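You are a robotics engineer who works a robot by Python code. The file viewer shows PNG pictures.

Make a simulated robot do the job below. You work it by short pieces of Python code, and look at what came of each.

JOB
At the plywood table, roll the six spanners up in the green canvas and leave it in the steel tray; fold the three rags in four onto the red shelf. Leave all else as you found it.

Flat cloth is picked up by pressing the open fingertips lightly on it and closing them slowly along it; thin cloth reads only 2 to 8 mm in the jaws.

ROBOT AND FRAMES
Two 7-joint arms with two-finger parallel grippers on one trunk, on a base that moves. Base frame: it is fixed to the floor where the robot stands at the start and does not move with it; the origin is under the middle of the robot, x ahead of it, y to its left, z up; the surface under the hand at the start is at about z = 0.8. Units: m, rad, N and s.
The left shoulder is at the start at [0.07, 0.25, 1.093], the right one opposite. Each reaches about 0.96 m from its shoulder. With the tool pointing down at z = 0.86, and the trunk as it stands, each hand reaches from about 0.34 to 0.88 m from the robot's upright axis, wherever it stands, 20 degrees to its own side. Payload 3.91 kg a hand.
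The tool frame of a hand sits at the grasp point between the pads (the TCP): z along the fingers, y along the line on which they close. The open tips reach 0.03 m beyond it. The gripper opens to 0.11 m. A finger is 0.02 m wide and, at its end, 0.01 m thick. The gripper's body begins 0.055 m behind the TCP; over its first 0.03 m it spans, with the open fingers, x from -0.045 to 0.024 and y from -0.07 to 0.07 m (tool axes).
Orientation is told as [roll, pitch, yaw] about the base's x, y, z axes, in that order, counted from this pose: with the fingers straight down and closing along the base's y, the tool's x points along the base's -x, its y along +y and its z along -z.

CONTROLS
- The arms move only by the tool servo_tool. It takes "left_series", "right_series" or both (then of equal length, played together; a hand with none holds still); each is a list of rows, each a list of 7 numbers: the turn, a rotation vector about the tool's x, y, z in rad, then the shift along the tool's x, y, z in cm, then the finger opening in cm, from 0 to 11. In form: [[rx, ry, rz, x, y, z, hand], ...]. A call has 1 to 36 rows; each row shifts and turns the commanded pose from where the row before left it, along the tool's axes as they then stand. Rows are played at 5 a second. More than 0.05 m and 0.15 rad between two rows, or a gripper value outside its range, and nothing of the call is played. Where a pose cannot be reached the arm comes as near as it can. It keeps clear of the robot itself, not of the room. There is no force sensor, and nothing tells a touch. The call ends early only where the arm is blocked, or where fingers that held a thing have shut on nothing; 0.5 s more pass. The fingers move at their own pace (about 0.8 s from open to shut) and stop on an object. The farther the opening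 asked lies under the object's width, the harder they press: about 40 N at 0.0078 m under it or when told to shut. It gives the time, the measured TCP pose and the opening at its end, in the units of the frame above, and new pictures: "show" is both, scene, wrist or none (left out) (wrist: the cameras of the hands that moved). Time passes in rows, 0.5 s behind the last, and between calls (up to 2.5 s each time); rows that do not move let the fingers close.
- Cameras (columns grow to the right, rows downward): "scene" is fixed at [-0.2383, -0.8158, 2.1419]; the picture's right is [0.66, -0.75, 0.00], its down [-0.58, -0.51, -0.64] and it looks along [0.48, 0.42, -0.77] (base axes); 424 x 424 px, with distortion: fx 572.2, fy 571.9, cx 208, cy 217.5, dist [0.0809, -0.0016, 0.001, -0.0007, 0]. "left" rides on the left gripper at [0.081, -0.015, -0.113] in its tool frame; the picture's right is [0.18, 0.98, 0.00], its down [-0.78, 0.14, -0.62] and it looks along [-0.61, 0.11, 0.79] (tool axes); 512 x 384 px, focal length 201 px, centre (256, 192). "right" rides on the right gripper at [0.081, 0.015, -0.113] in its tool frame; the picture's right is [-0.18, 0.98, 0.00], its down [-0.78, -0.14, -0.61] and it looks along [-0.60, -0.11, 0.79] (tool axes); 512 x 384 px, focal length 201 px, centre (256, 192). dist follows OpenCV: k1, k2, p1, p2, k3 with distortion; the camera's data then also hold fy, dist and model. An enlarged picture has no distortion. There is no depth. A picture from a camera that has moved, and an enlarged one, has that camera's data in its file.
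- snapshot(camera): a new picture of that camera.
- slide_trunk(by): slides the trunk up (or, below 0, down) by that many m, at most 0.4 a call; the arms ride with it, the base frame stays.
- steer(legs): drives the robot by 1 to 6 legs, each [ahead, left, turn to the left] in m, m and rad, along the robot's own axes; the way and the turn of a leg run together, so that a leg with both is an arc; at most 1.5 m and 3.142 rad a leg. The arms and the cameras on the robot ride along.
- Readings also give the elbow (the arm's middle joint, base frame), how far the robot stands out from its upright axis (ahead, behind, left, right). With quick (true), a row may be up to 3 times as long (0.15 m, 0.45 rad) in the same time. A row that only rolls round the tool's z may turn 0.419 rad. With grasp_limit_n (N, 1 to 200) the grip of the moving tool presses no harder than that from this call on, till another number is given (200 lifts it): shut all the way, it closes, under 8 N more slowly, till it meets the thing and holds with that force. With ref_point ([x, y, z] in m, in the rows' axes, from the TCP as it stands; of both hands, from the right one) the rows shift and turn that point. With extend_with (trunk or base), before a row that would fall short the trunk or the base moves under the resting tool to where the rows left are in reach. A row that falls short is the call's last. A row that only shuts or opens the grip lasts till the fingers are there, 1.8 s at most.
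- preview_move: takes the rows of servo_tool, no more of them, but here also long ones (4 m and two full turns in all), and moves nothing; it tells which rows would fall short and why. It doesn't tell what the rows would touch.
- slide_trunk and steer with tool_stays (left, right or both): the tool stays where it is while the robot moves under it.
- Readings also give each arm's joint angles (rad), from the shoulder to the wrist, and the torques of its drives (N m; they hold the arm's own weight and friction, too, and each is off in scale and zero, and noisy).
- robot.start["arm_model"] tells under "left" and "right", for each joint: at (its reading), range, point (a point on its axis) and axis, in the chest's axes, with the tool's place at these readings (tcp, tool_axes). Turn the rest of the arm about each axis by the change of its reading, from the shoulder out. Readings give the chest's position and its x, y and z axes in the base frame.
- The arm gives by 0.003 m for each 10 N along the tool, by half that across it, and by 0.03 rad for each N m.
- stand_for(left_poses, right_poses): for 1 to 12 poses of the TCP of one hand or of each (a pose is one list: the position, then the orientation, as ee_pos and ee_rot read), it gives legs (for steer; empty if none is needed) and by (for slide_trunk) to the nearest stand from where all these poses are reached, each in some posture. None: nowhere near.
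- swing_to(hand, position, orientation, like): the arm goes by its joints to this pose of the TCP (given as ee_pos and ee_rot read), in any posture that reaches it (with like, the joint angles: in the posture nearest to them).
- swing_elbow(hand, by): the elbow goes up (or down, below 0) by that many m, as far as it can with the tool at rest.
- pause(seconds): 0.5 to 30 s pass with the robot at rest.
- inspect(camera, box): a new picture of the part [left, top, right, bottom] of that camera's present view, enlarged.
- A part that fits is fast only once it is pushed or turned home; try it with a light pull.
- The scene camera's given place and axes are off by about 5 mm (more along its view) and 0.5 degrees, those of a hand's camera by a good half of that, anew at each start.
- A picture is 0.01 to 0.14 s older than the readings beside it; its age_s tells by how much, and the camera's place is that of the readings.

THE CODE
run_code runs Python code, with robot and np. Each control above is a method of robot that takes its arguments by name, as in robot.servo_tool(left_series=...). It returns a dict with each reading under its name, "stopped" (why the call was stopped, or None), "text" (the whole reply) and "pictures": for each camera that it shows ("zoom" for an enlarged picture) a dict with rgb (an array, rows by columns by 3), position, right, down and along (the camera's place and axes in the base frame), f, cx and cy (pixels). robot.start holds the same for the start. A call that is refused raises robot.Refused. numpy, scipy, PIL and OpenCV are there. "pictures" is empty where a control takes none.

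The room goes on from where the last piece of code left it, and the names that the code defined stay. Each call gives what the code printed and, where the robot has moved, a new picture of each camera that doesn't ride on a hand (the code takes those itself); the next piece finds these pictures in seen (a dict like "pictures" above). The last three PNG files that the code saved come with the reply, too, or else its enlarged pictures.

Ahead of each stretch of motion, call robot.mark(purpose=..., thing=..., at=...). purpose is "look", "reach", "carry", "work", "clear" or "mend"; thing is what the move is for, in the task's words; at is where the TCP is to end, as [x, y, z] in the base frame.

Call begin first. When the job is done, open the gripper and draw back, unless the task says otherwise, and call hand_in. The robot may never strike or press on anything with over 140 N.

Request:
begin()

```text
The code runs in /workdir/runs/start0.
clock: 0.0
left_ee_pos: [0.5601, 0.1238, 0.991]
left_ee_rot: [0.0, 0.0, 0.003]
left_finger_gap: 0.11
left_joint angles: [1.658, 0.602, -1.449, 1.803, 1.679, -1.719, 1.216]
left_joint torques: [22.59, -1.8, 7.64, -1.97, 0.19, 0.41, 0.06]
left_elbow: [0.4089, 0.4601, 1.126]
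right_ee_pos: [0.479, -0.3157, 1.0364]
right_ee_rot: [-0.002, 0.005, -0.007]
right_finger_gap: 0.11
right_joint angles: [1.991, 1.115, -1.689, 2.058, -1.285, 1.717, -2.183]
right_joint torques: [12.08, -8.1, 6.7, -1.62, -0.22, -0.18, -0.02]
right_elbow: [0.2481, -0.601, 1.1701]
trunk travel left (down, up): [-0.528, 0.412]
robot x, y, heading: [0.0021, -0.0018, -0.001]
stands out: [0.61, 0.29, 0.53, 0.68]
chest position: [0.004, -0.0008, 1.0928]
chest axes: [[1.0, 0.0, -0.0037], [0.0, 1.0, 0.0007], [0.0037, -0.0007, 1.0]]
at 0 s; pictures: scene
```

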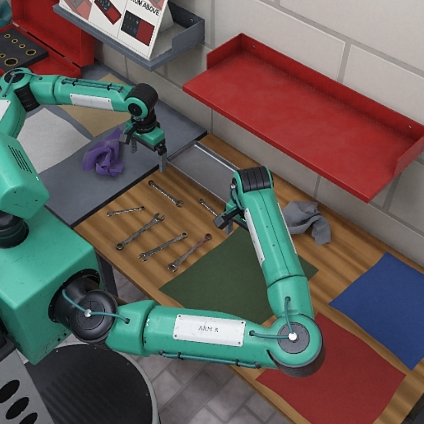

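```python
from PIL import Image
import json
print({k:(v if k not in('pictures','arm_model','text') else '...') for k,v in robot.start.items()})
print(robot.start['arm_model'])
def save(p,name,scale=1):
    im=Image.fromarray(p['rgb'])
    if scale!=1: im=im.resize((int(im.width*scale),int(im.height*scale)),Image.LANCZOS)
    im.save(name)
r=robot.snapshot(camera='scene'); S0=r['pictures']['scene']; save(S0,'s.png',2.5)
print({k:v for k,v in S0.items() if k!='rgb'})
L0=robot.snapshot(camera='left')['pictures']['left']; save(L0,'l.png',2)
R0=robot.snapshot(camera='right')['pictures']['right']; save(R0,'r.png',2)
print({k:v for k,v in L0.items() if k!='rgb'})
```

```text
{'stopped': None, 'text': '...', 'clock': 0.0, 'left_ee_pos': [0.5601, 0.1238, 0.991], 'left_ee_rot': [0.0, 0.0, 0.003], 'left_finger_gap': 0.11, 'left_joint angles': [1.658, 0.602, -1.449, 1.803, 1.679, -1.719, 1.216], 'left_joint torques': [22.59, -1.8, 7.64, -1.97, 0.19, 0.41, 0.06], 'left_elbow': [0.4089, 0.4601, 1.126], 'right_ee_pos': [0.479, -0.3157, 1.0364], 'right_ee_rot': [-0.002, 0.005, -0.007], 'right_finger_gap': 0.11, 'right_joint angles': [1.991, 1.115, -1.689, 2.058, -1.285, 1.717, -2.183], 'right_joint torques': [12.08, -8.1, 6.7, -1.62, -0.22, -0.18, -0.02], 'right_elbow': [0.2481, -0.601, 1.1701], 'trunk travel left (down, up)': [-0.528, 0.412], 'robot x, y, heading': [0.0021, -0.0018, -0.001], 'stands out': [0.61, 0.29, 0.53, 0.68], 'chest position': [0.004, -0.0008, 1.0928], 'chest axes': [[1.0, 0.0, -0.0037], [0.0, 1.0, 0.0007], [0.0037, -0.0007, 1.0]], 'pictures': '...', 'arm_model': '...'}
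{'left': {'at': [1.65876, 0.60231, -1.44845, 1.80327, 1.67883, -1.71932, 1.21649], 'range': [[-1.15192, 2.96706], [-0.40143, 2.56563], [-2.56563, 2.56563], [0.03491, 2.51327], [-2.86234, 2.86234], [-2.00713, 2.00713], [-3.00197, 3.00197]], 'point': [[0.0659, 0.1752, 0.0005], [0.0659, 0.2508, 0.0004], [0.1644, 0.3188, 0.0094], [0.4051, 0.4611, 0.0339], [0.4645, 0.3587, 0.0541], [0.5513, 0.1256, 0.0922], [0.5517, 0.1255, 0.0372]], 'axis': [[0.0, -1.0, 0.0007], [-0.0915, 0.0007, 0.9958], [-0.8206, -0.5666, -0.075], [0.1597, -0.1013, -0.982], [-0.3449, 0.9263, -0.1516], [-0.9368, -0.3498, -0.0064], [-0.0073, 0.0013, 1.0]], 'slides': [False, False, False, False, False, False, False], 'tcp': [0.5526, 0.1254, -0.0978], 'tool_axes': [[-1.0, -0.0031, -0.0073], [-0.003, 1.0, -0.0013], [0.0073, -0.0013, -1.0]]}, 'right': {'at': [1.99212, 1.11614, -1.69035, 2.05705, -1.28491, 1.71671, -2.18393], 'range': [[-1.15192, 2.96706], [-0.40143, 2.56563], [-2.56563, 2.56563], [0.03491, 2.51327], [-2.86234, 2.86234], [-2.00713, 2.00713], [-3.00197, 3.00197]], 'point': [[0.0659, -0.1736, 0.0007], [0.0659, -0.2492, 0.0008], [0.114, -0.357, 0.0226], [0.2432, -0.5998, 0.0787], [0.3264, -0.5162, 0.1013], [0.4711, -0.3136, 0.1376], [0.4711, -0.3137, 0.0826]], 'axis': [[0.0, -1.0, 0.0007], [0.4124, -0.0007, -0.911], [0.4001, -0.8982, 0.1818], [-0.3119, 0.0531, 0.9486], [0.5749, 0.8055, 0.144], [-0.8137, 0.5813, -0.0028], [0.0014, -0.0028, -1.0]], 'slides': [False, False, False, False, False, False, False], 'tcp': [0.4713, -0.3141, -0.0524], 'tool_axes': [[-1.0, 0.0071, -0.0014], [0.0071, 1.0, -0.0028], [0.0014, -0.0028, -1.0]]}}
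{'position': array([-0.2383, -0.8158,  2.1419]), 'right': array([ 0.6615, -0.7499,  0.    ]), 'down': array([-0.576 , -0.5081, -0.6403]), 'along': array([ 0.4802,  0.4236, -0.7681]), 'f': 572.2, 'cx': 208.0, 'cy': 217.5, 'fy': 571.9, 'dist': array([ 0.0809, -0.0016,  0.001 , -0.0007,  0.    ]), 'model': 'radial', 'age_s': 0.02}
{'position': array([0.4794, 0.1091, 1.1037]), 'right': array([-1.826e-01,  9.831e-01, -2.000e-04]), 'down': array([0.7744, 0.1439, 0.6161]), 'along': array([ 0.6057,  0.1123, -0.7877]), 'f': 201.4, 'cx': 256.0, 'cy': 192.0, 'age_s': 0.022}
at 0 s; pictures: s.png, l.png, r.png
```

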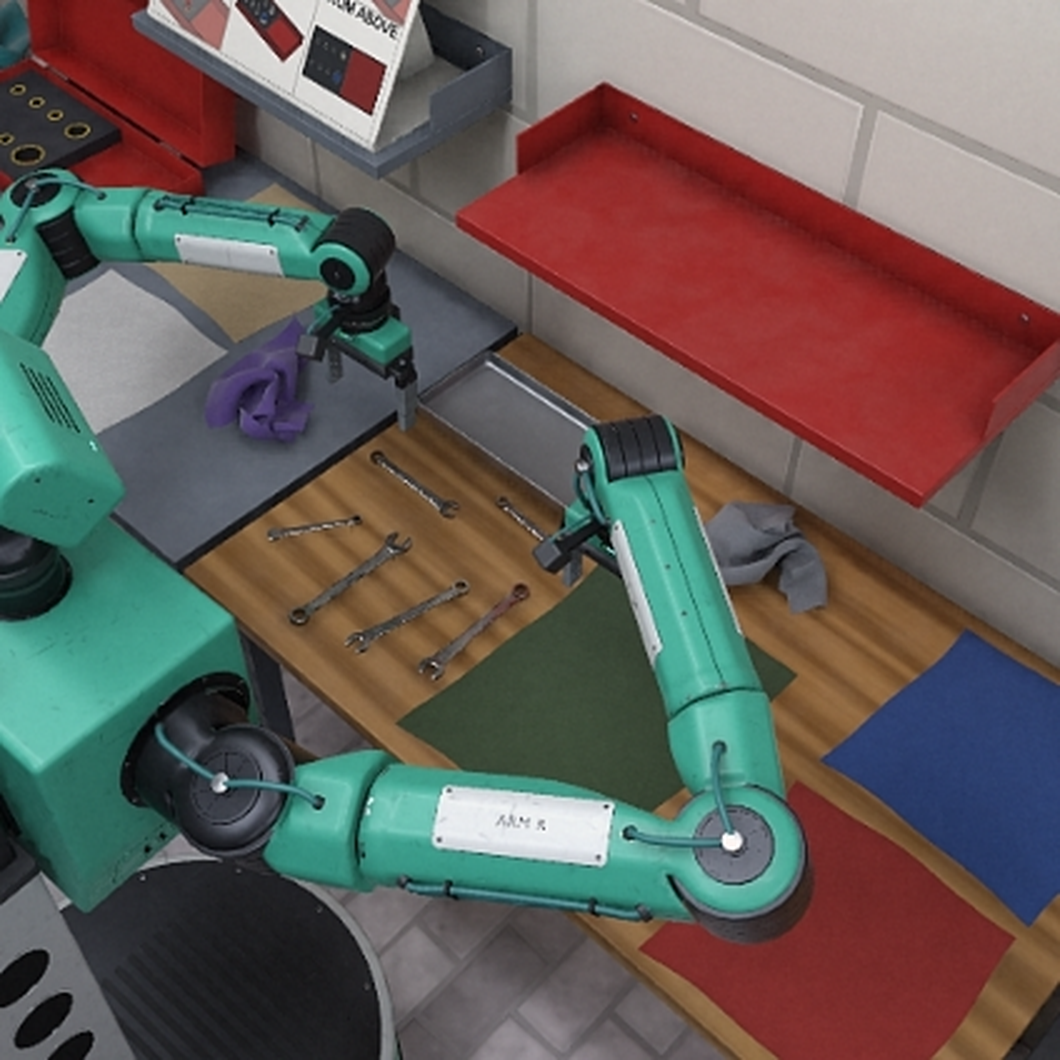

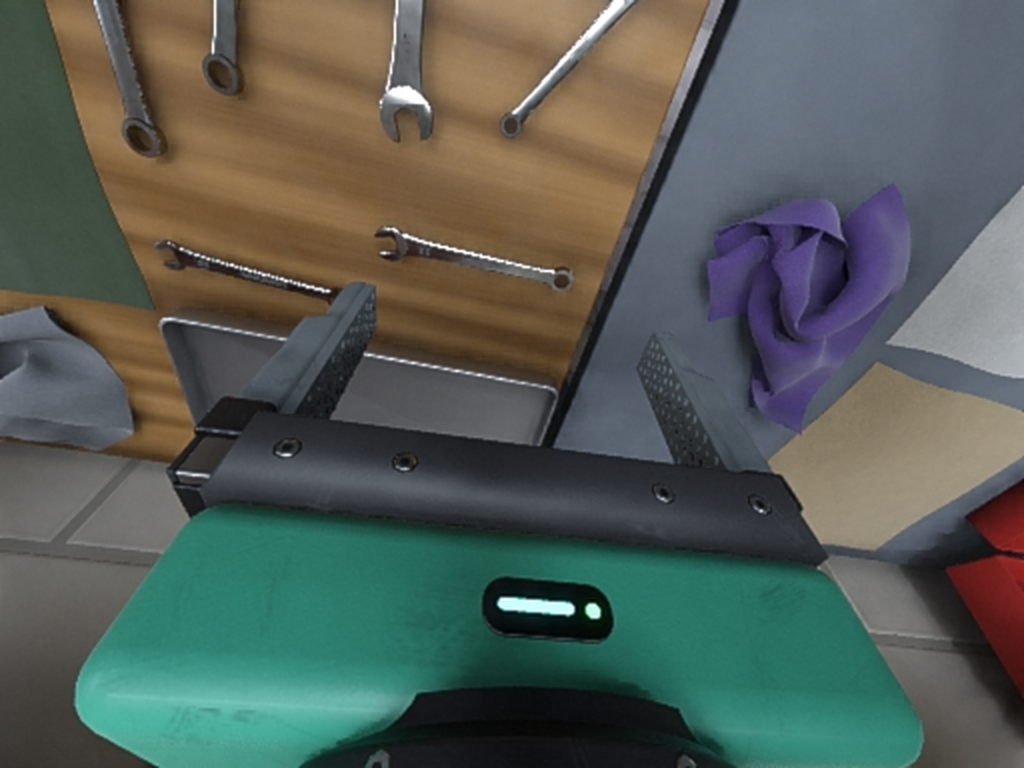

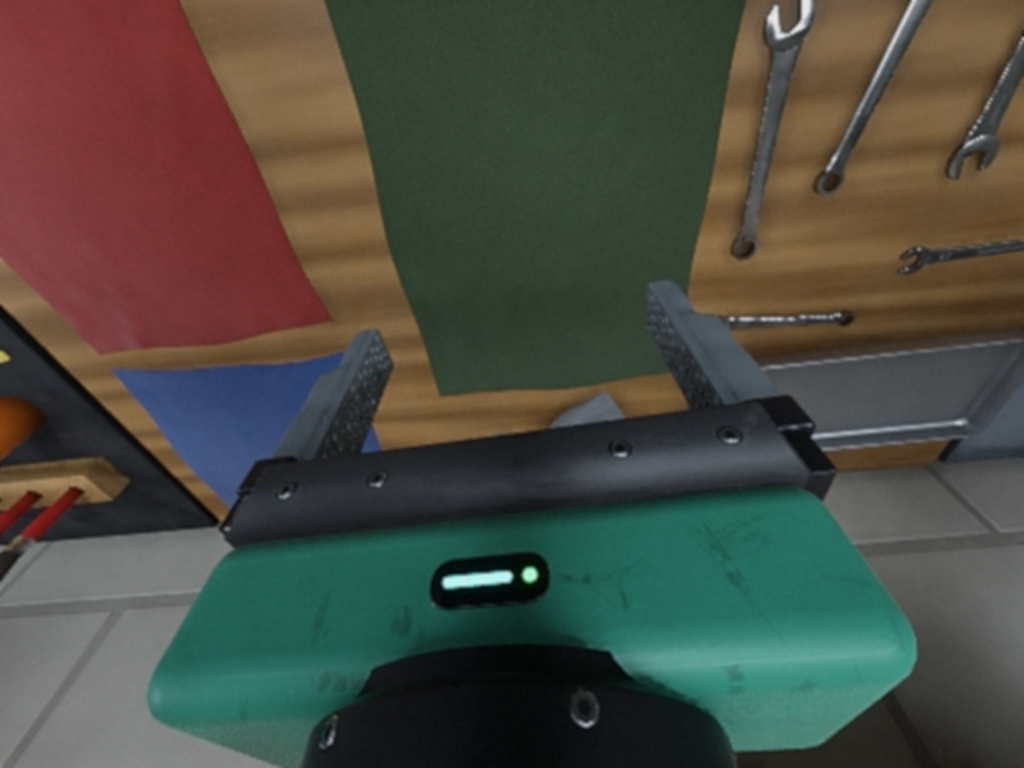

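```python
import cv2
from scipy.spatial.transform import Rotation as Rot
def proj(p,P):
    P=np.asarray(P,float); d=P-p['position']
    x=d@p['right'];y=d@p['down'];z=d@p['along']
    x=x/z;y=y/z
    if 'dist' in p and p.get('dist') is not None:
        k1,k2,p1,p2,k3=p['dist'];r2=x*x+y*y;g=1+k1*r2+k2*r2*r2+k3*r2**3
        x,y=x*g+2*p1*x*y+p2*(r2+2*x*x), y*g+p1*(r2+2*y*y)+2*p2*x*y
    u=p['f']*x+p['cx'];v=p.get('fy',p['f'])*y+p['cy']
    return np.stack([np.where(z>0,u,-1e4),np.where(z>0,v,-1e4)],-1)
def ray(p,u,v):
    x=(u-p['cx'])/p['f'];y=(v-p['cy'])/p.get('fy',p['f'])
    if p.get('dist') is not None:
        k1,k2,p1,p2,k3=p['dist'];x0,y0=x,y
        for i in range(10):
            r2=x*x+y*y;g=1+k1*r2+k2*r2*r2+k3*r2**3
            x,y=(x0-(2*p1*x*y+p2*(r2+2*x*x)))/g,(y0-(p1*(r2+2*y*y)+2*p2*x*y))/g
    d=p['along']+x*p['right']+y*p['down'];return d/np.linalg.norm(d)
def onz(p,u,v,z):
    d=ray(p,u,v);return p['position']+d*(z-p['position'][2])/d[2]
def tri(*obs):
    A=np.zeros((3,3));b=np.zeros(3)
    for p,u,v in obs:
        d=ray(p,u,v);M=np.eye(3)-np.outer(d,d);A+=M;b+=M@p['position']
    X=np.linalg.solve(A,b)
    return X,[float(np.linalg.norm(np.cross(X-p['position'],ray(p,u,v)))) for p,u,v in obs]
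def top(p,xr,yr,z=0.8,res=0.001,name=None,grid=0.05):
    # up = +x, left = +y
    xs=np.arange(xr[1],xr[0],-res);ys=np.arange(yr[1],yr[0],-res)
    X,Y=np.meshgrid(xs,ys,indexing='ij')
    uv=proj(p,np.stack([X,Y,np.full_like(X,z)],-1)).astype(np.float32)
    im=cv2.remap(p['rgb'],uv[...,0]-0.5*0,uv[...,1],cv2.INTER_CUBIC)
    raw=im.copy()
    if grid:
        ov=im.copy()
        for gx in np.arange(np.ceil(xr[0]/grid)*grid,xr[1],grid):
            r=int(round((xr[1]-gx)/res));cv2.line(ov,(0,r),(im.shape[1],r),(255,255,0),1)
        for gy in np.arange(np.ceil(yr[0]/grid)*grid,yr[1],grid):
            c=int(round((yr[1]-gy)/res));cv2.line(ov,(c,0),(c,im.shape[0]),(255,255,0),1)
        im=cv2.addWeighted(ov,0.25,im,0.75,0)
        for gx in np.arange(np.ceil(xr[0]/grid)*grid,xr[1],grid):
            r=int(round((xr[1]-gx)/res));cv2.putText(im,'%.2f'%gx,(0,r-2),0,0.4,(255,255,255),1)
        for gy in np.arange(np.ceil(yr[0]/grid)*grid,yr[1],grid):
            c=int(round((yr[1]-gy)/res));cv2.putText(im,'%.2f'%gy,(c-15,12),0,0.36,(255,255,255),1)
    if name: Image.fromarray(im).save(name)
    return raw
top(S0,(0.15,1.05),(-1.1,0.3),res=0.00115,name='a.png')
top(L0,(0.15,1.05),(-0.6,0.4),res=0.001,name='b.png')
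top(R0,(0.15,1.05),(-1.1,0.3),res=0.00115,name='c.png')
```

```text
at 0 s; pictures: a.png, b.png, c.png
```

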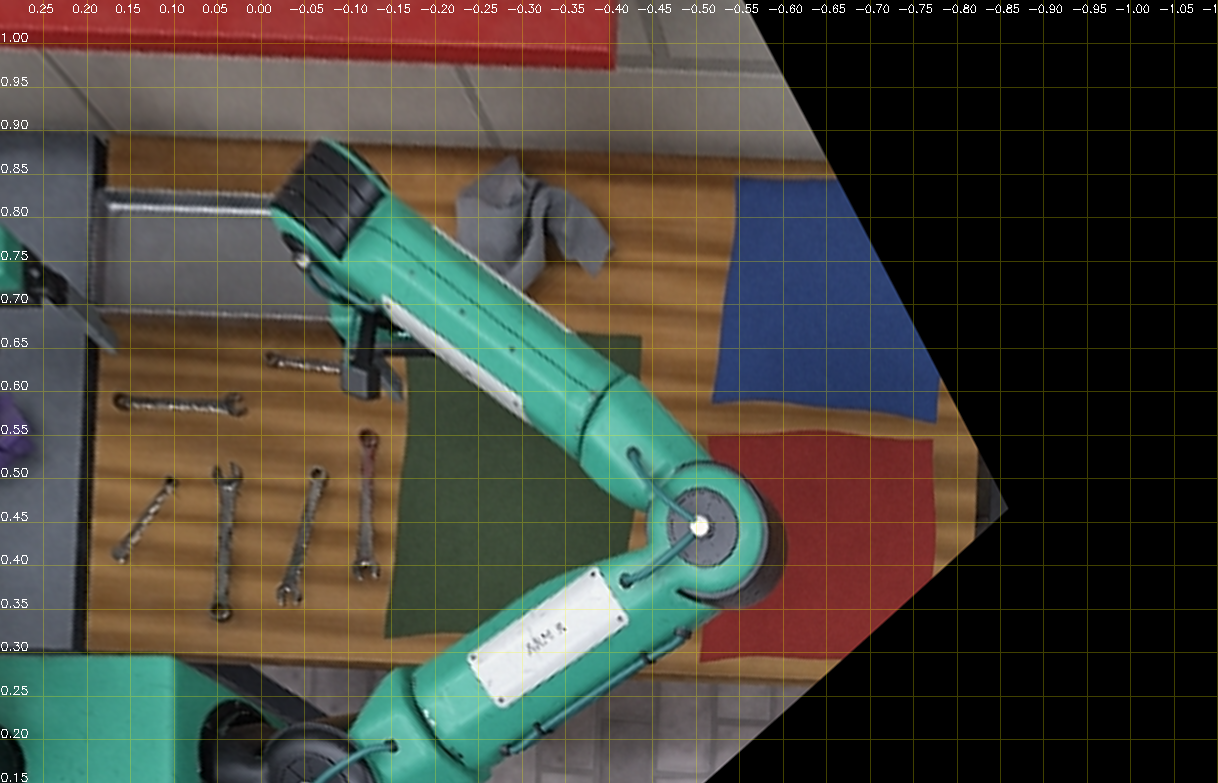

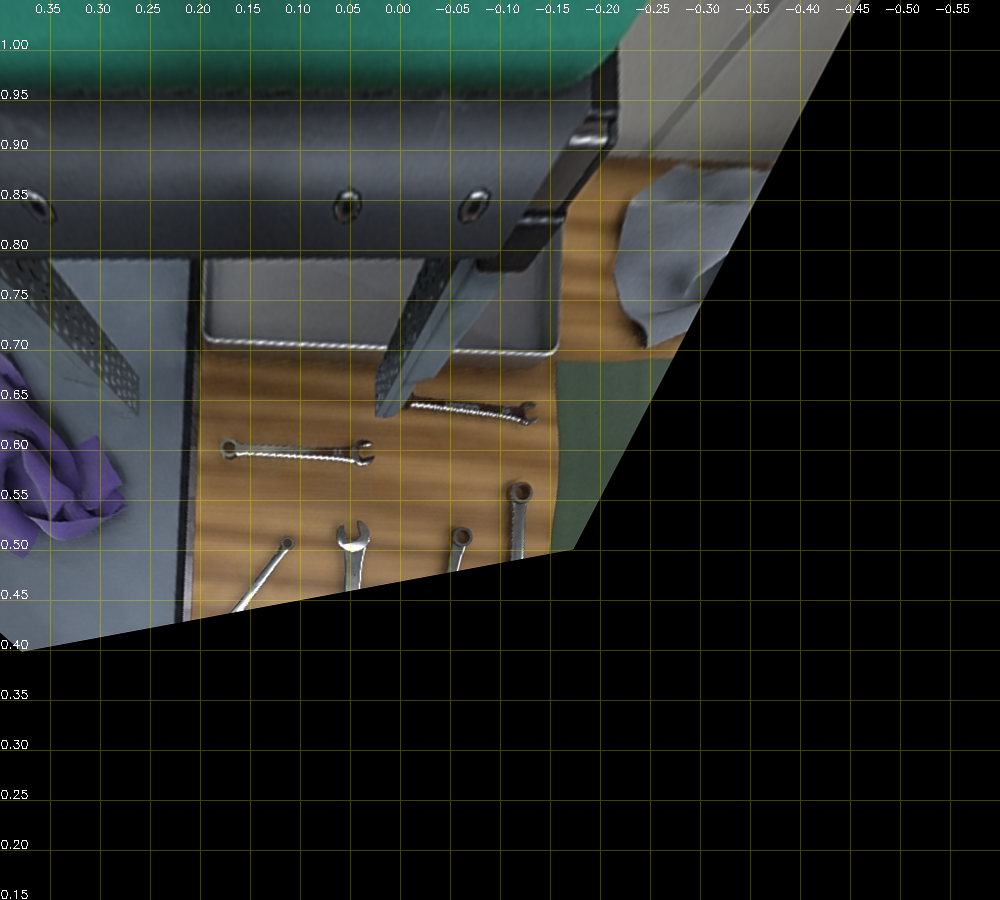

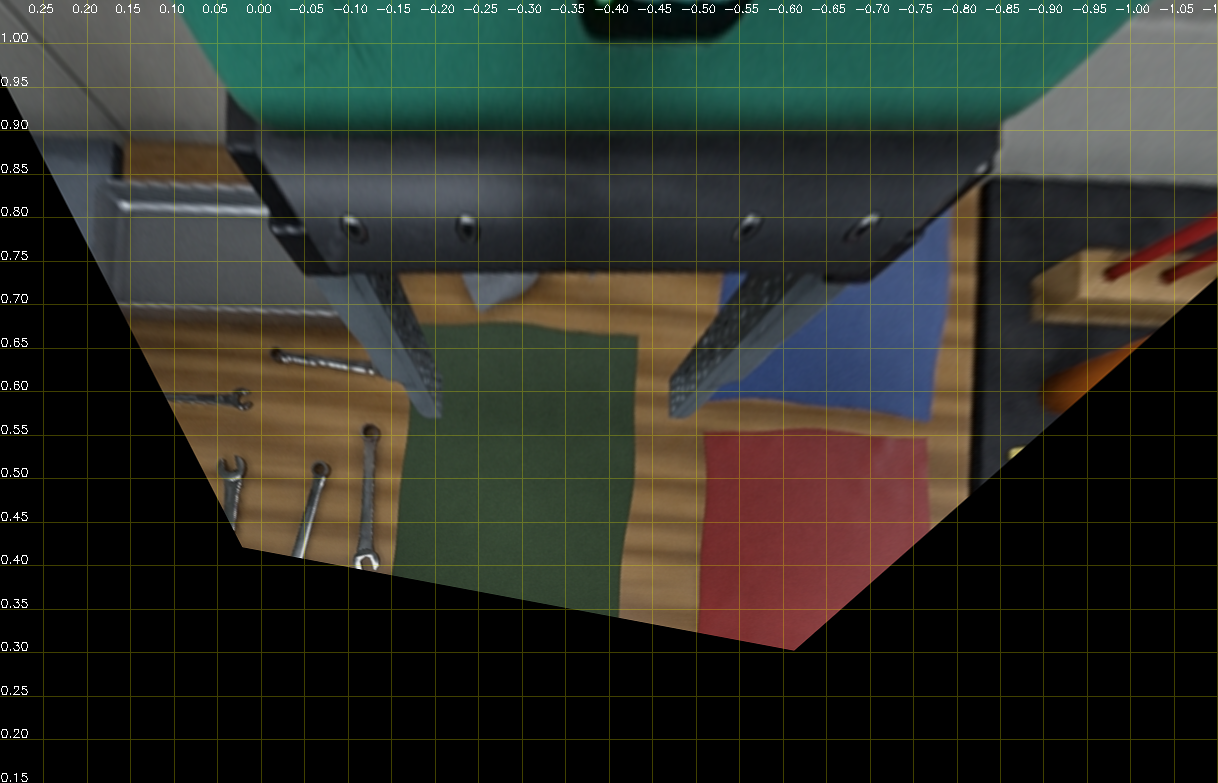

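```python
Z1=robot.inspect(camera='scene',box=[90,150,250,290])['pictures']['zoom']; save(Z1,'a.png',1)
print(Z1['rgb'].shape,{k:v for k,v in Z1.items() if k!='rgb'})
Z2=robot.inspect(camera='scene',box=[260,180,350,260])['pictures']['zoom']; save(Z2,'b.png',1)
Z3=robot.inspect(camera='scene',box=[40,0,220,100])['pictures']['zoom']; save(Z3,'c.png',1)
```

```text
(424, 424, 3) {'position': array([-0.2383, -0.8158,  2.1419]), 'right': array([ 0.6615, -0.7499,  0.    ]), 'down': array([-0.576 , -0.5081, -0.6403]), 'along': array([ 0.4802,  0.4236, -0.7681]), 'f': 1520.4, 'cx': 312.3, 'cy': 205.4, 'age_s': 0.02}
at 0 s; pictures: a.png, b.png, c.png
```

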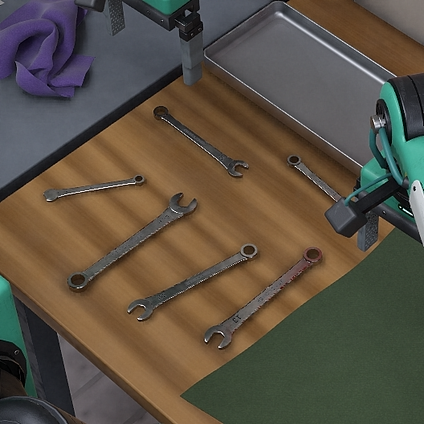

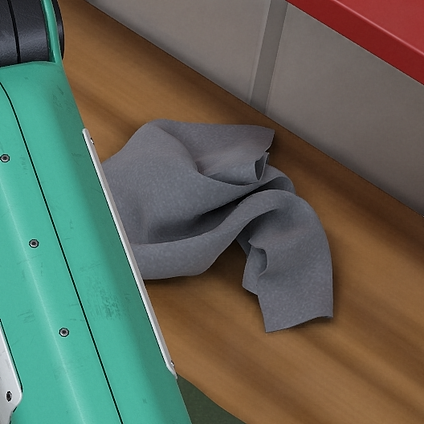

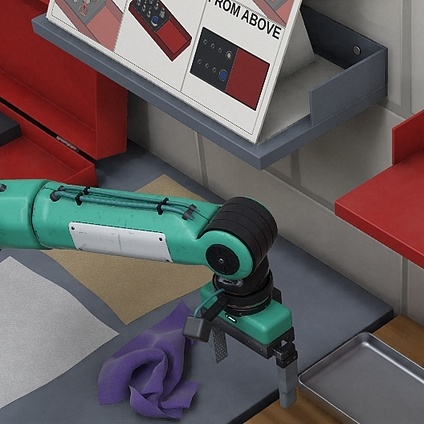

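```python
print(tri((L0,143/2,137/2),(R0,743/2,246/2),(Z1,313,255)))
print(tri((L0,143/2,137/2),(R0,743/2,246/2)))
print(tri((L0,221/2,73/2),(R0,829/2,182/2),(Z1,249,250)))
print(tri((L0,221/2,73/2),(R0,829/2,182/2)))
print(tri((L0,511/2,124/2),(Z1,139,180)))
print(tri((L0,560/2,279/2),(Z1,160,113)))
print(tri((R0,846/2,318/2),(Z1,294,160)))
print('cloth corners',tri((R0,440/2,396/2),(S0,796/2.5,676/2.5)),tri((R0,331/2,320/2),(S0,795/2.5,781/2.5)),tri((R0,100/2,354/2),(S0,1015/2.5,939/2.5)))
def onwall(p,u,v,off=0):
    n=np.array([1,-0.036,0]);c=0.89-off
    d=ray(p,u,v);t=(c-n@p['position'])/(n@d);return p['position']+t*d
for nm,(u,v) in dict(backtopL=(603,83),backfloorL=(600,128),backtopR=(1060,313)).items():
    print(nm,onwall(S0,u/2.5,v/2.5))
for z in (1.05,1.1,1.15,1.2):
    print(z,[onz(S0,u/2.5,v/2.5,z).round(3) for u,v in [(457,213),(921,494),(600,128),(518,173)]])
Z4=robot.inspect(camera='scene',box=[170,20,300,150])['pictures']['zoom']; save(Z4,'a.png',2)
Z5=robot.inspect(camera='scene',box=[304,90,424,210])['pictures']['zoom']; save(Z5,'b.png',2)
```

```text
(array([ 0.55471618, -0.12198112,  0.79370695]), [0.004018315671506895, 0.0009264559012111181, 0.0039544474144106515])
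(array([ 0.55649174, -0.12305335,  0.79396889]), [0.002106559511472401, 0.0021065595114724374])
(array([ 0.51175493, -0.06325331,  0.79401382]), [0.0022227961585531675, 0.0014028834477026702, 0.0035800814509886706])
(array([ 0.5132161 , -0.06418383,  0.79479745]), [0.00035112591444098147, 0.0003511259144409744])
(array([0.50762871, 0.11426653, 0.78012289]), [0.0009477831106098956, 0.0009477831106097653])
(array([0.60817428, 0.17705392, 0.77401237]), [0.00404278892696377, 0.004042788926963634])
(array([ 0.65310176, -0.00242039,  0.78175547]), [0.0022150470729376463, 0.00221504707293769])
cloth corners (array([ 0.66865861, -0.43570997,  0.79245624]), [0.0021178063209997375, 0.0021178063209996065]) (array([ 0.55409389, -0.51290408,  0.79331376]), [0.0023020114854300842, 0.002302011485429766]) (array([ 0.54885761, -0.77334294,  0.79273166]), [0.0009597503323569688, 0.0009597503323567785])
backtopL [0.892076   0.05766672 1.23562331]
backfloorL [0.89211251 0.05868088 1.17763536]
backtopR [ 0.87161002 -0.51083272  1.23925366]
1.05 [array([0.789, 0.193, 1.05 ]), array([ 0.764, -0.476,  1.05 ]), array([1.042, 0.174, 1.05 ]), array([0.899, 0.191, 1.05 ])]
1.1 [array([0.742, 0.147, 1.1  ]), array([ 0.718, -0.491,  1.1  ]), array([0.983, 0.129, 1.1  ]), array([0.847, 0.145, 1.1  ])]
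1.15 [array([0.695, 0.101, 1.15 ]), array([ 0.672, -0.507,  1.15 ]), array([0.925, 0.084, 1.15 ]), array([0.795, 0.099, 1.15 ])]
1.2 [array([0.648, 0.055, 1.2  ]), array([ 0.626, -0.523,  1.2  ]), array([0.866, 0.038, 1.2  ]), array([0.743, 0.053, 1.2  ])]
at 0 s; pictures: a.png, b.png
```

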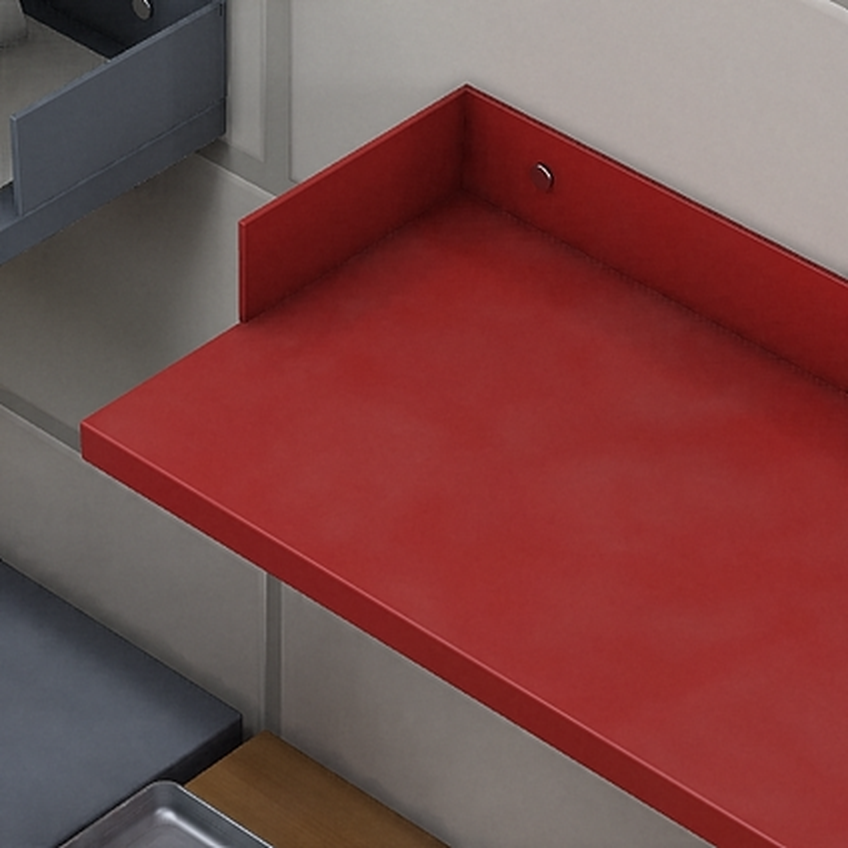

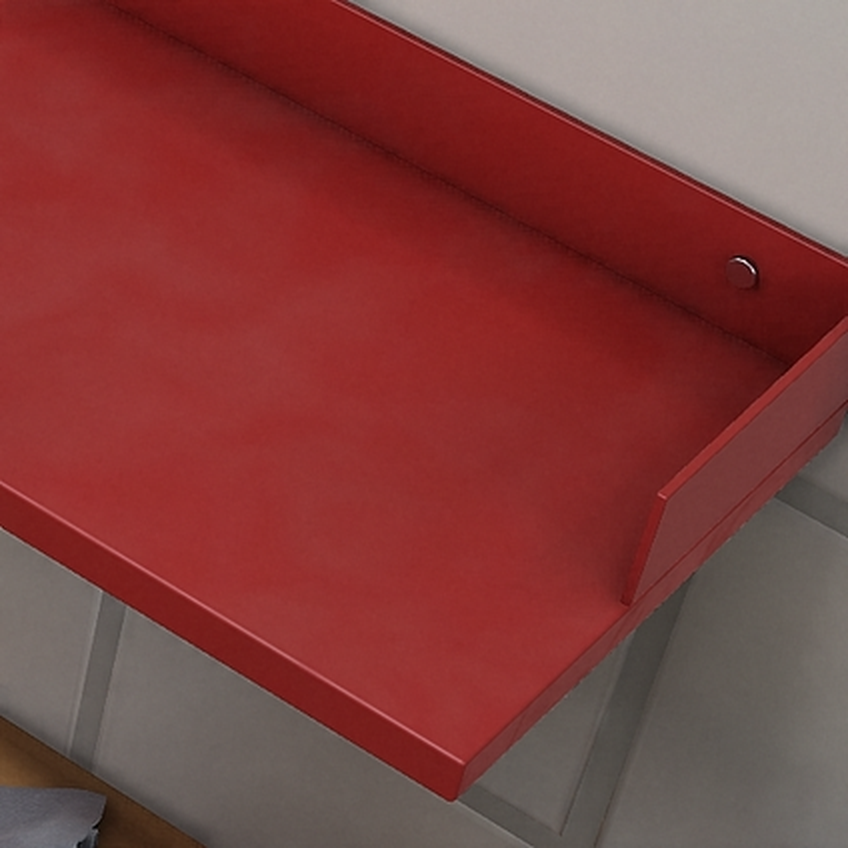

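```python
from scipy.interpolate import PchipInterpolator
RD=np.diag([-1.,1,-1])
def Rof(rpy): return Rot.from_euler('xyz',rpy).as_matrix()@RD
def rpyof(R): return Rot.from_matrix(R@RD.T).as_euler('xyz')
def Rv(v): return Rot.from_rotvec(np.asarray(v,float)).as_matrix()
def ori(yaw,fwd=0,left=0):
    # yaw (deg) about vertical, then fingers lean to +x by fwd deg and to +y by left deg
    return Rv(np.radians([left,-fwd,0]))@Rof([0,0,np.radians(yaw)])
last=robot.start
cmd={}
def sync(r=None,hands=('left','right')):
    r=r or last
    for h in hands:
        g=cmd[h][2] if h in cmd else r[h+'_finger_gap']
        cmd[h]=[np.array(r[h+'_ee_pos']),Rof(r[h+'_ee_rot']),g]
sync()
AM=robot.start['arm_model']
def fk(h,q,r=None,chest=None):
    r=r or last
    m=AM[h];R=np.eye(3);t=np.zeros(3);pts=[];axs=[]
    for i in range(7):
        p=np.array(m['point'][i]);a=np.array(m['axis'][i]);a/=np.linalg.norm(a)
        pts.append(R@p+t);axs.append(R@a)
        Ri=Rv(a*(q[i]-m['at'][i]));t=R@(p-Ri@p)+t;R=R@Ri
    tcp=R@np.array(m['tcp'])+t;TR=R@np.array(m['tool_axes']).T
    if chest is None: C=np.array(r['chest axes']).T;c=np.array(r['chest position'])
    else: c,C=chest
    return C@tcp+c,C@TR,np.array(pts)@C.T+c,np.array(axs)@C.T
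def jac(h,q,r=None,chest=None):
    p,R,P,A=fk(h,q,r,chest);return np.vstack([np.cross(A,p-P).T,A.T])
def mkpath(h,wps,start=None):
    # wps: (n_rows, pos|None, R|None, gap|None); smooth, no overshoot
    p,R,g=start or cmd[h];T=[0];P=[p];RV=[np.zeros(3)];G=[g];R0_=R
    for n,p_,R_,g_ in wps:
        p=p if p_ is None else np.array(p_,float);R=R if R_ is None else R_;g=g if g_ is None else g_
        T.append(T[-1]+n);P.append(p);RV.append(Rot.from_matrix(R@R0_.T).as_rotvec());G.append(g)
    t=np.arange(1,T[-1]+1)
    pp=PchipInterpolator(T,np.array(P))(t);rr=np.stack([np.interp(t,T,np.array(RV)[:,k]) for k in range(3)],1);gg=np.interp(t,T,G)
    return [[pp[i],Rv(rr[i])@R0_,float(gg[i])] for i in range(len(t))]
def torows(h,poses,start=None):
    p,R,g=start or cmd[h];rows=[]
    for p2,R2,g2 in poses:
        rows.append([*Rot.from_matrix(R.T@R2).as_rotvec(),*(R.T@(p2-p)*100),float(np.clip(g2*100,0,11))]);p,R=p2,R2
    return [[float(x) for x in r] for r in rows]
def chk(rows):
    a=np.array(rows);return round(np.linalg.norm(a[:,:3],axis=1).max(),3),round(np.linalg.norm(a[:,3:6],axis=1).max(),2)
def status(r,hands=('left','right')):
    for h in hands:
        e=np.array(r[h+'_ee_pos'])-cmd[h][0];er=Rot.from_matrix(Rof(r[h+'_ee_rot'])@cmd[h][1].T).as_rotvec()
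        print(h,'pos',r[h+'_ee_pos'],'err mm',(e*1000).round(1),'rot err',er.round(3),'gap',r[h+'_finger_gap'],'elbow',r[h+'_elbow'],'q',r[h+'_joint angles'])
    if r['stopped']: print('STOPPED',r['stopped'])
pics={}
def play(L=None,R=None,show='wrist',dry=False,raw=False,**kw):
    global last
    P={}
    if L: P['left']=L if raw else mkpath('left',L)
    if R: P['right']=R if raw else mkpath('right',R)
    n=max(len(v) for v in P.values())
    for h in P: P[h]=P[h]+[P[h][-1]]*(n-len(P[h]))
    rows={h+'_series':torows(h,P[h]) for h in P}
    if dry:
        print(n,{k:chk(v) for k,v in rows.items()});r=robot.preview_move(**rows);print(r['text']);return r
    if show: kw['show']=show
    r=robot.servo_tool(**rows,**kw);last=r
    for h in P: cmd[h]=list(P[h][-1])
    pics.update(r['pictures']);status(r,P.keys())
    return r
Z=0.822
lp=[[0.60,0.10,Z,0,0,-1.57],[0.46,0.14,Z,0,0,-0.5],[0.41,-0.285,Z,0,0,-1.57],[0.32,-0.18,Z,0,0,-1.57],[0.675,-0.2,Z,0,0,-1.57],[0.24,-0.17,Z+0.02,0,0,-1.57]]
rp=[[0.47,-0.12,Z,0,0,0],[0.41,-0.285,Z,0,0,1.57],[0.32,-0.38,Z,0,0,1.57],[0.67,-0.41,Z,0,0,1.57],[0.24,-0.37,Z+0.02,0,0,1.57]]
r=robot.stand_for(left_poses=lp,right_poses=rp);print(r['text'])
print(fk('left',last['left_joint angles'])[0],fk('right',last['right_joint angles'])[0])
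```

```text
legs: [[0.15, -0.225, 0.0]]
by: 0.2
[0.55617362 0.12455092 0.99247217] [ 0.4749112  -0.31422761  1.03837383]
at 0 s; pictures: scene
```

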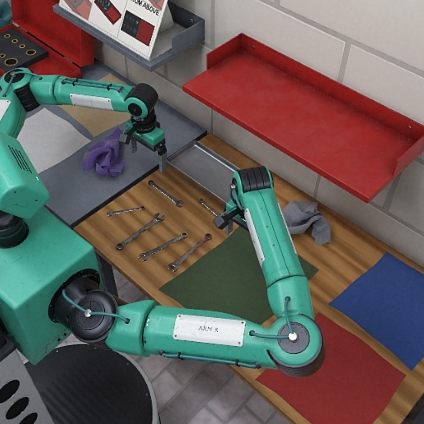

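```python
def prev(h,poses,off=(0,0,0)):
    P=[[np.array(p)-np.array(off),R,0.04] for p,R in poses]
    r=robot.preview_move(**{h+'_series':torows(h,P)});print(h,r['text']);return r
off=(-0.12,-0.22,0)
r=prev('left',[((0.44,0.045,Z),ori(0)),((0.41,-0.285,Z+.02),ori(-90)),((0.60,0.10,Z),ori(-90)),((0.46,0.14,Z),ori(-28)),((0.41,-0.285,Z+.02),ori(-90))],off)
print({k:v for k,v in r.items() if k not in('text','pictures')})
r=prev('left',[((0.33,-0.18,Z),ori(-90)),((0.46,-0.18,Z+.02),ori(-90,-30)),((0.67,-0.2,Z),ori(-90)),((0.45,-0.2,Z+0.12),ori(-90)),((0.24,-0.17,Z),ori(-90))],off)
r=prev('right',[((0.47,-0.12,Z),ori(0)),((0.41,-0.285,Z+.02),ori(90)),((0.64,-0.07,Z),ori(90))],off)
r=prev('right',[((0.33,-0.38,Z),ori(90)),((0.46,-0.38,Z+.02),ori(90,-30)),((0.67,-0.41,Z),ori(90)),((0.45,-0.4,Z+0.12),ori(90)),((0.24,-0.37,Z),ori(90))],off)
```

```text
left every row is in reach
{'stopped': None, 'every row is in reach': ''}
left every row is in reach
right right hand would fall short: row 1, 2, 3 (row 1: the arm would meet the other arm; short by 0.108 m and 0.0 rad; no clear posture reaches the last pose from here; it does with the base 0.071 m ahead and 0.071 to the left; it does with the tool turned by [0.367, -0.367, 0.0] rad about the base axes; with extend_with the robot looks for a place from which the rows are in reach)
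right right hand would fall short: row 1, 2, 3, 4, 5 (row 1: joint 7 at its end (1 is at the shoulder); short by 0.067 m and 0.384 rad; another posture of the arm reaches the last pose; with extend_with the robot looks for a place from which the rows are in reach)
at 0 s; pictures: scene
```

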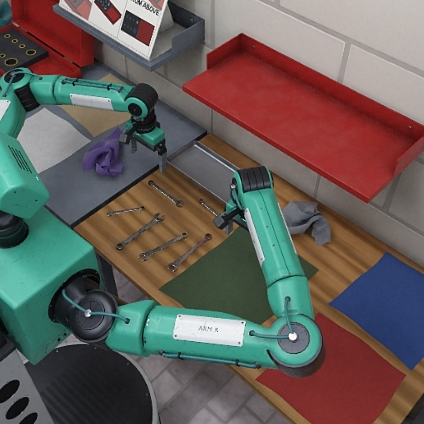

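```python
robot.mark(purpose='reach',thing='spanners and green canvas',at=[0.45,-0.10,0.99])
r=robot.steer(legs=[[-0.11,-0.22,0.0]]);last=r;print(r['text']);sync()
def snap(c):
    p=robot.snapshot(camera=c)['pictures'][c];pics[c]=p;return p
L1=snap('left');R1=snap('right');S1=snap('scene')
save(L1,'a.png',2);save(R1,'b.png',2)
top(L1,(0.25,0.75),(-0.45,0.25),z=0.795,res=0.0006,name='c.png');
```

```text
clock: 1.9
left_ee_pos: [0.453, -0.0936, 0.9903]
left_ee_rot: [-0.002, 0.002, 0.003]
left_finger_gap: 0.11
left_joint angles: [1.658, 0.604, -1.449, 1.801, 1.679, -1.719, 1.215]
left_joint torques: [23.14, -2.24, 7.87, -1.78, 0.29, 0.46, 0.07]
left_elbow: [0.3012, 0.2409, 1.125]
right_ee_pos: [0.3715, -0.533, 1.0362]
right_ee_rot: [-0.002, 0.009, -0.007]
right_finger_gap: 0.11
right_joint angles: [1.991, 1.112, -1.691, 2.054, -1.285, 1.716, -2.183]
right_joint torques: [12.74, -7.42, 6.81, -1.49, -0.25, 0.01, -0.03]
right_elbow: [0.1399, -0.8189, 1.1709]
trunk travel left (down, up): [-0.528, 0.412]
robot x, y, heading: [-0.112, -0.2194, -0.003]
stands out: [0.61, 0.29, 0.53, 0.67]
chest position: [-0.1037, -0.2186, 1.093]
chest axes: [[1.0, -0.0011, -0.0043], [0.0011, 1.0, -0.0007], [0.0043, 0.0007, 1.0]]
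at 2 s; pictures: scene, a.png, b.png, c.png
```

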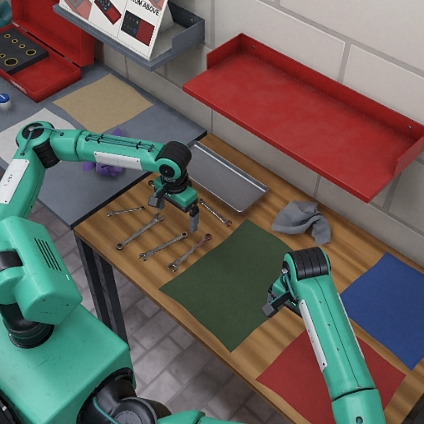

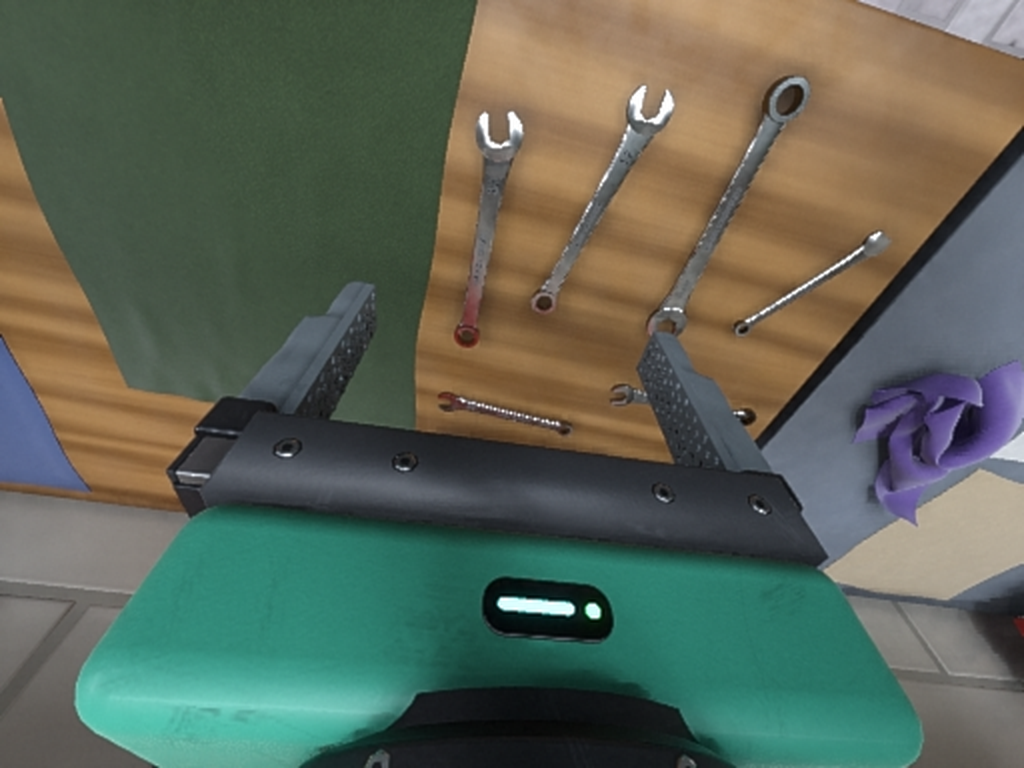

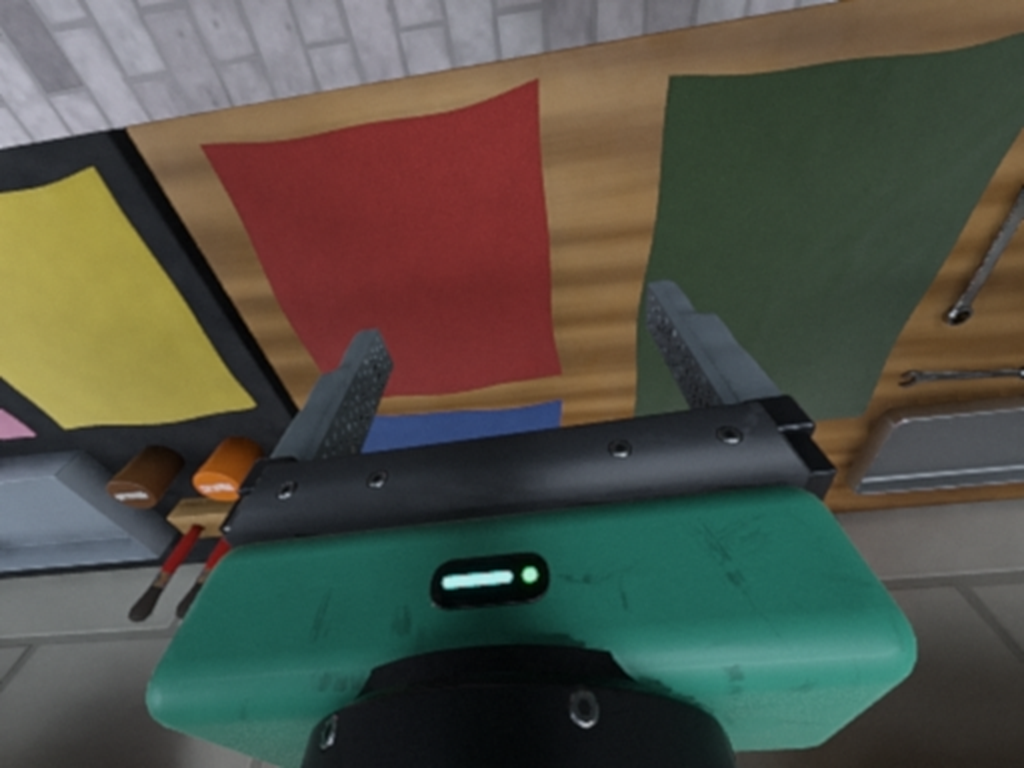

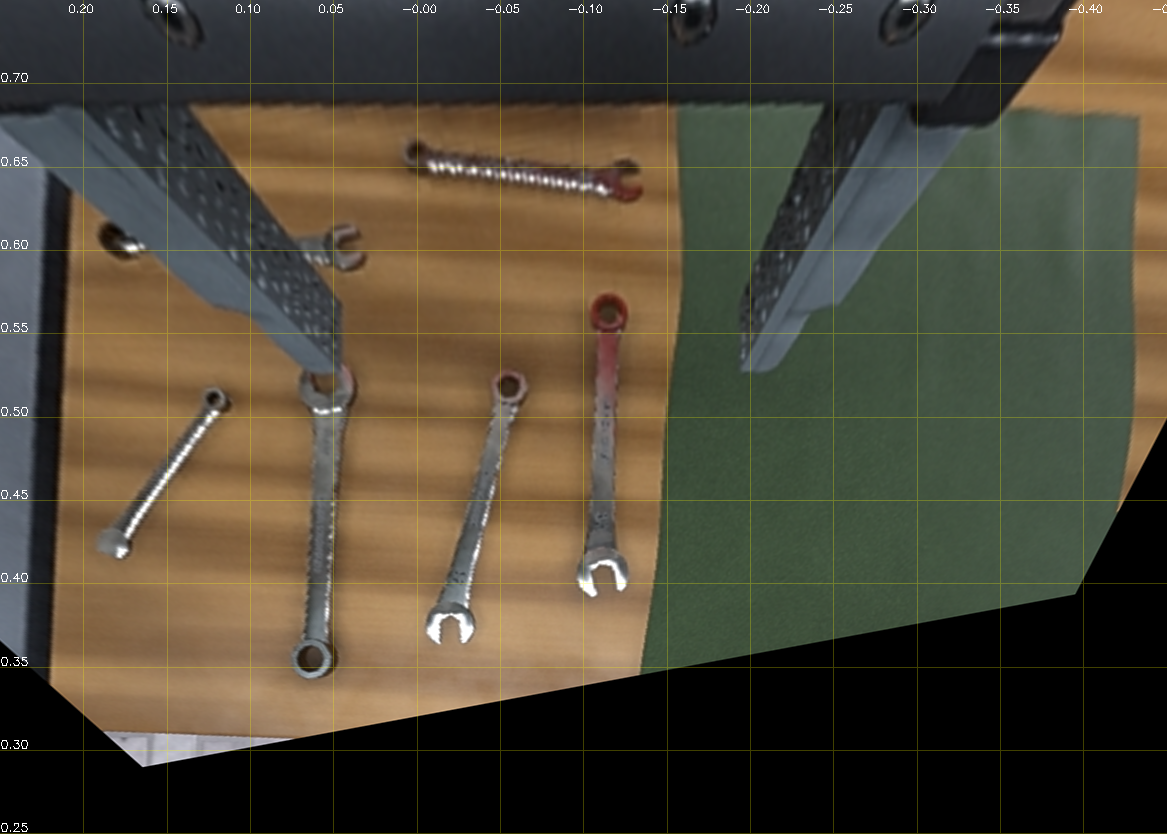

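```python
def top(p,xr,yr,z=0.792,res=0.001,name=None,grid=0.05):
    xs=np.arange(xr[1],xr[0],-res);ys=np.arange(yr[1],yr[0],-res)
    X,Y=np.meshgrid(xs,ys,indexing='ij')
    uv=proj(p,np.stack([X,Y,np.full_like(X,z)],-1)).astype(np.float32)-0.5
    im=cv2.remap(p['rgb'],uv[...,0],uv[...,1],cv2.INTER_CUBIC);raw=im.copy()
    if grid:
        ov=im.copy();gxs=np.arange(np.ceil(xr[0]/grid)*grid,xr[1],grid);gys=np.arange(np.ceil(yr[0]/grid)*grid,yr[1],grid)
        for gx in gxs:
            r=int(round((xr[1]-gx)/res));cv2.line(ov,(0,r),(im.shape[1],r),(255,255,0),1)
        for gy in gys:
            c=int(round((yr[1]-gy)/res));cv2.line(ov,(c,0),(c,im.shape[0]),(255,255,0),1)
        im=cv2.addWeighted(ov,0.22,im,0.78,0)
        for gx in gxs:
            r=int(round((xr[1]-gx)/res));cv2.putText(im,'%.2f'%gx,(0,r-2),0,0.4,(255,255,255),1)
        for gy in gys:
            c=int(round((yr[1]-gy)/res));cv2.putText(im,'%.2f'%gy,(c-15,12),0,0.36,(255,255,255),1)
    if name: Image.fromarray(im).save(name)
    return raw
h2=lambda u,v:((u+.5)/2,(v+.5)/2)
for a,b in [((143,137),(466,334)),((221,73),(543,301)),((511,124),(742,327))]:
    print(tri((L0,*h2(*a)),(L1,*h2(*b))))
print('R',tri((R0,*h2(331,320)),(R1,*h2(562,375))),tri((R0,*h2(743,246)),(R1,*h2(957,315))))
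def zoom(c,box): return robot.inspect(camera=c,box=[int(b) for b in box])['pictures']['zoom']
def fingers(p,h,name,sc=2):
    pos=np.array(last[h+'_ee_pos']);R=Rof(last[h+'_ee_rot']);g=last[h+'_finger_gap']/2
    im=cv2.resize(p['rgb'],None,fx=sc,fy=sc,interpolation=cv2.INTER_CUBIC)
    for s in(1,-1):
        P=np.array([[.01,s*g,.03],[.01,s*(g+.01),.03],[-.01,s*(g+.01),.03],[-.01,s*g,.03]])@R.T+pos
        uv=proj(p,P)*sc-.5
        cv2.polylines(im,[np.round(uv*16).astype(np.int32)],True,(255,0,0),1,cv2.LINE_AA,4)
    Image.fromarray(im).save(name)
ZL=zoom('left',[150,110,370,230]);fingers(ZL,'left','a.png',2.5)
ZR=zoom('right',[150,110,370,230]);fingers(ZR,'right','b.png',2.5)
print(ZL['rgb'].shape,ZL['f'])
```

```text
(array([ 0.55536077, -0.11457831,  0.80541387]), [0.0006424381221258937, 0.0006424381221260368])
(array([ 0.51216279, -0.05706334,  0.80695288]), [0.0002805287140912934, 0.00028052871409123736])
(array([0.5059311 , 0.11394926, 0.80505411]), [0.0004990049055547852, 0.000499004905554537])
R (array([ 0.55654017, -0.51249088,  0.79583032]), [0.0004753136556363498, 0.00047531365563645105]) (array([ 0.5562426 , -0.12209133,  0.79233298]), [0.0008000968082921738, 0.0008000968082921282])
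(384, 512, 3) 468.6
at 2 s; pictures: a.png, b.png
```

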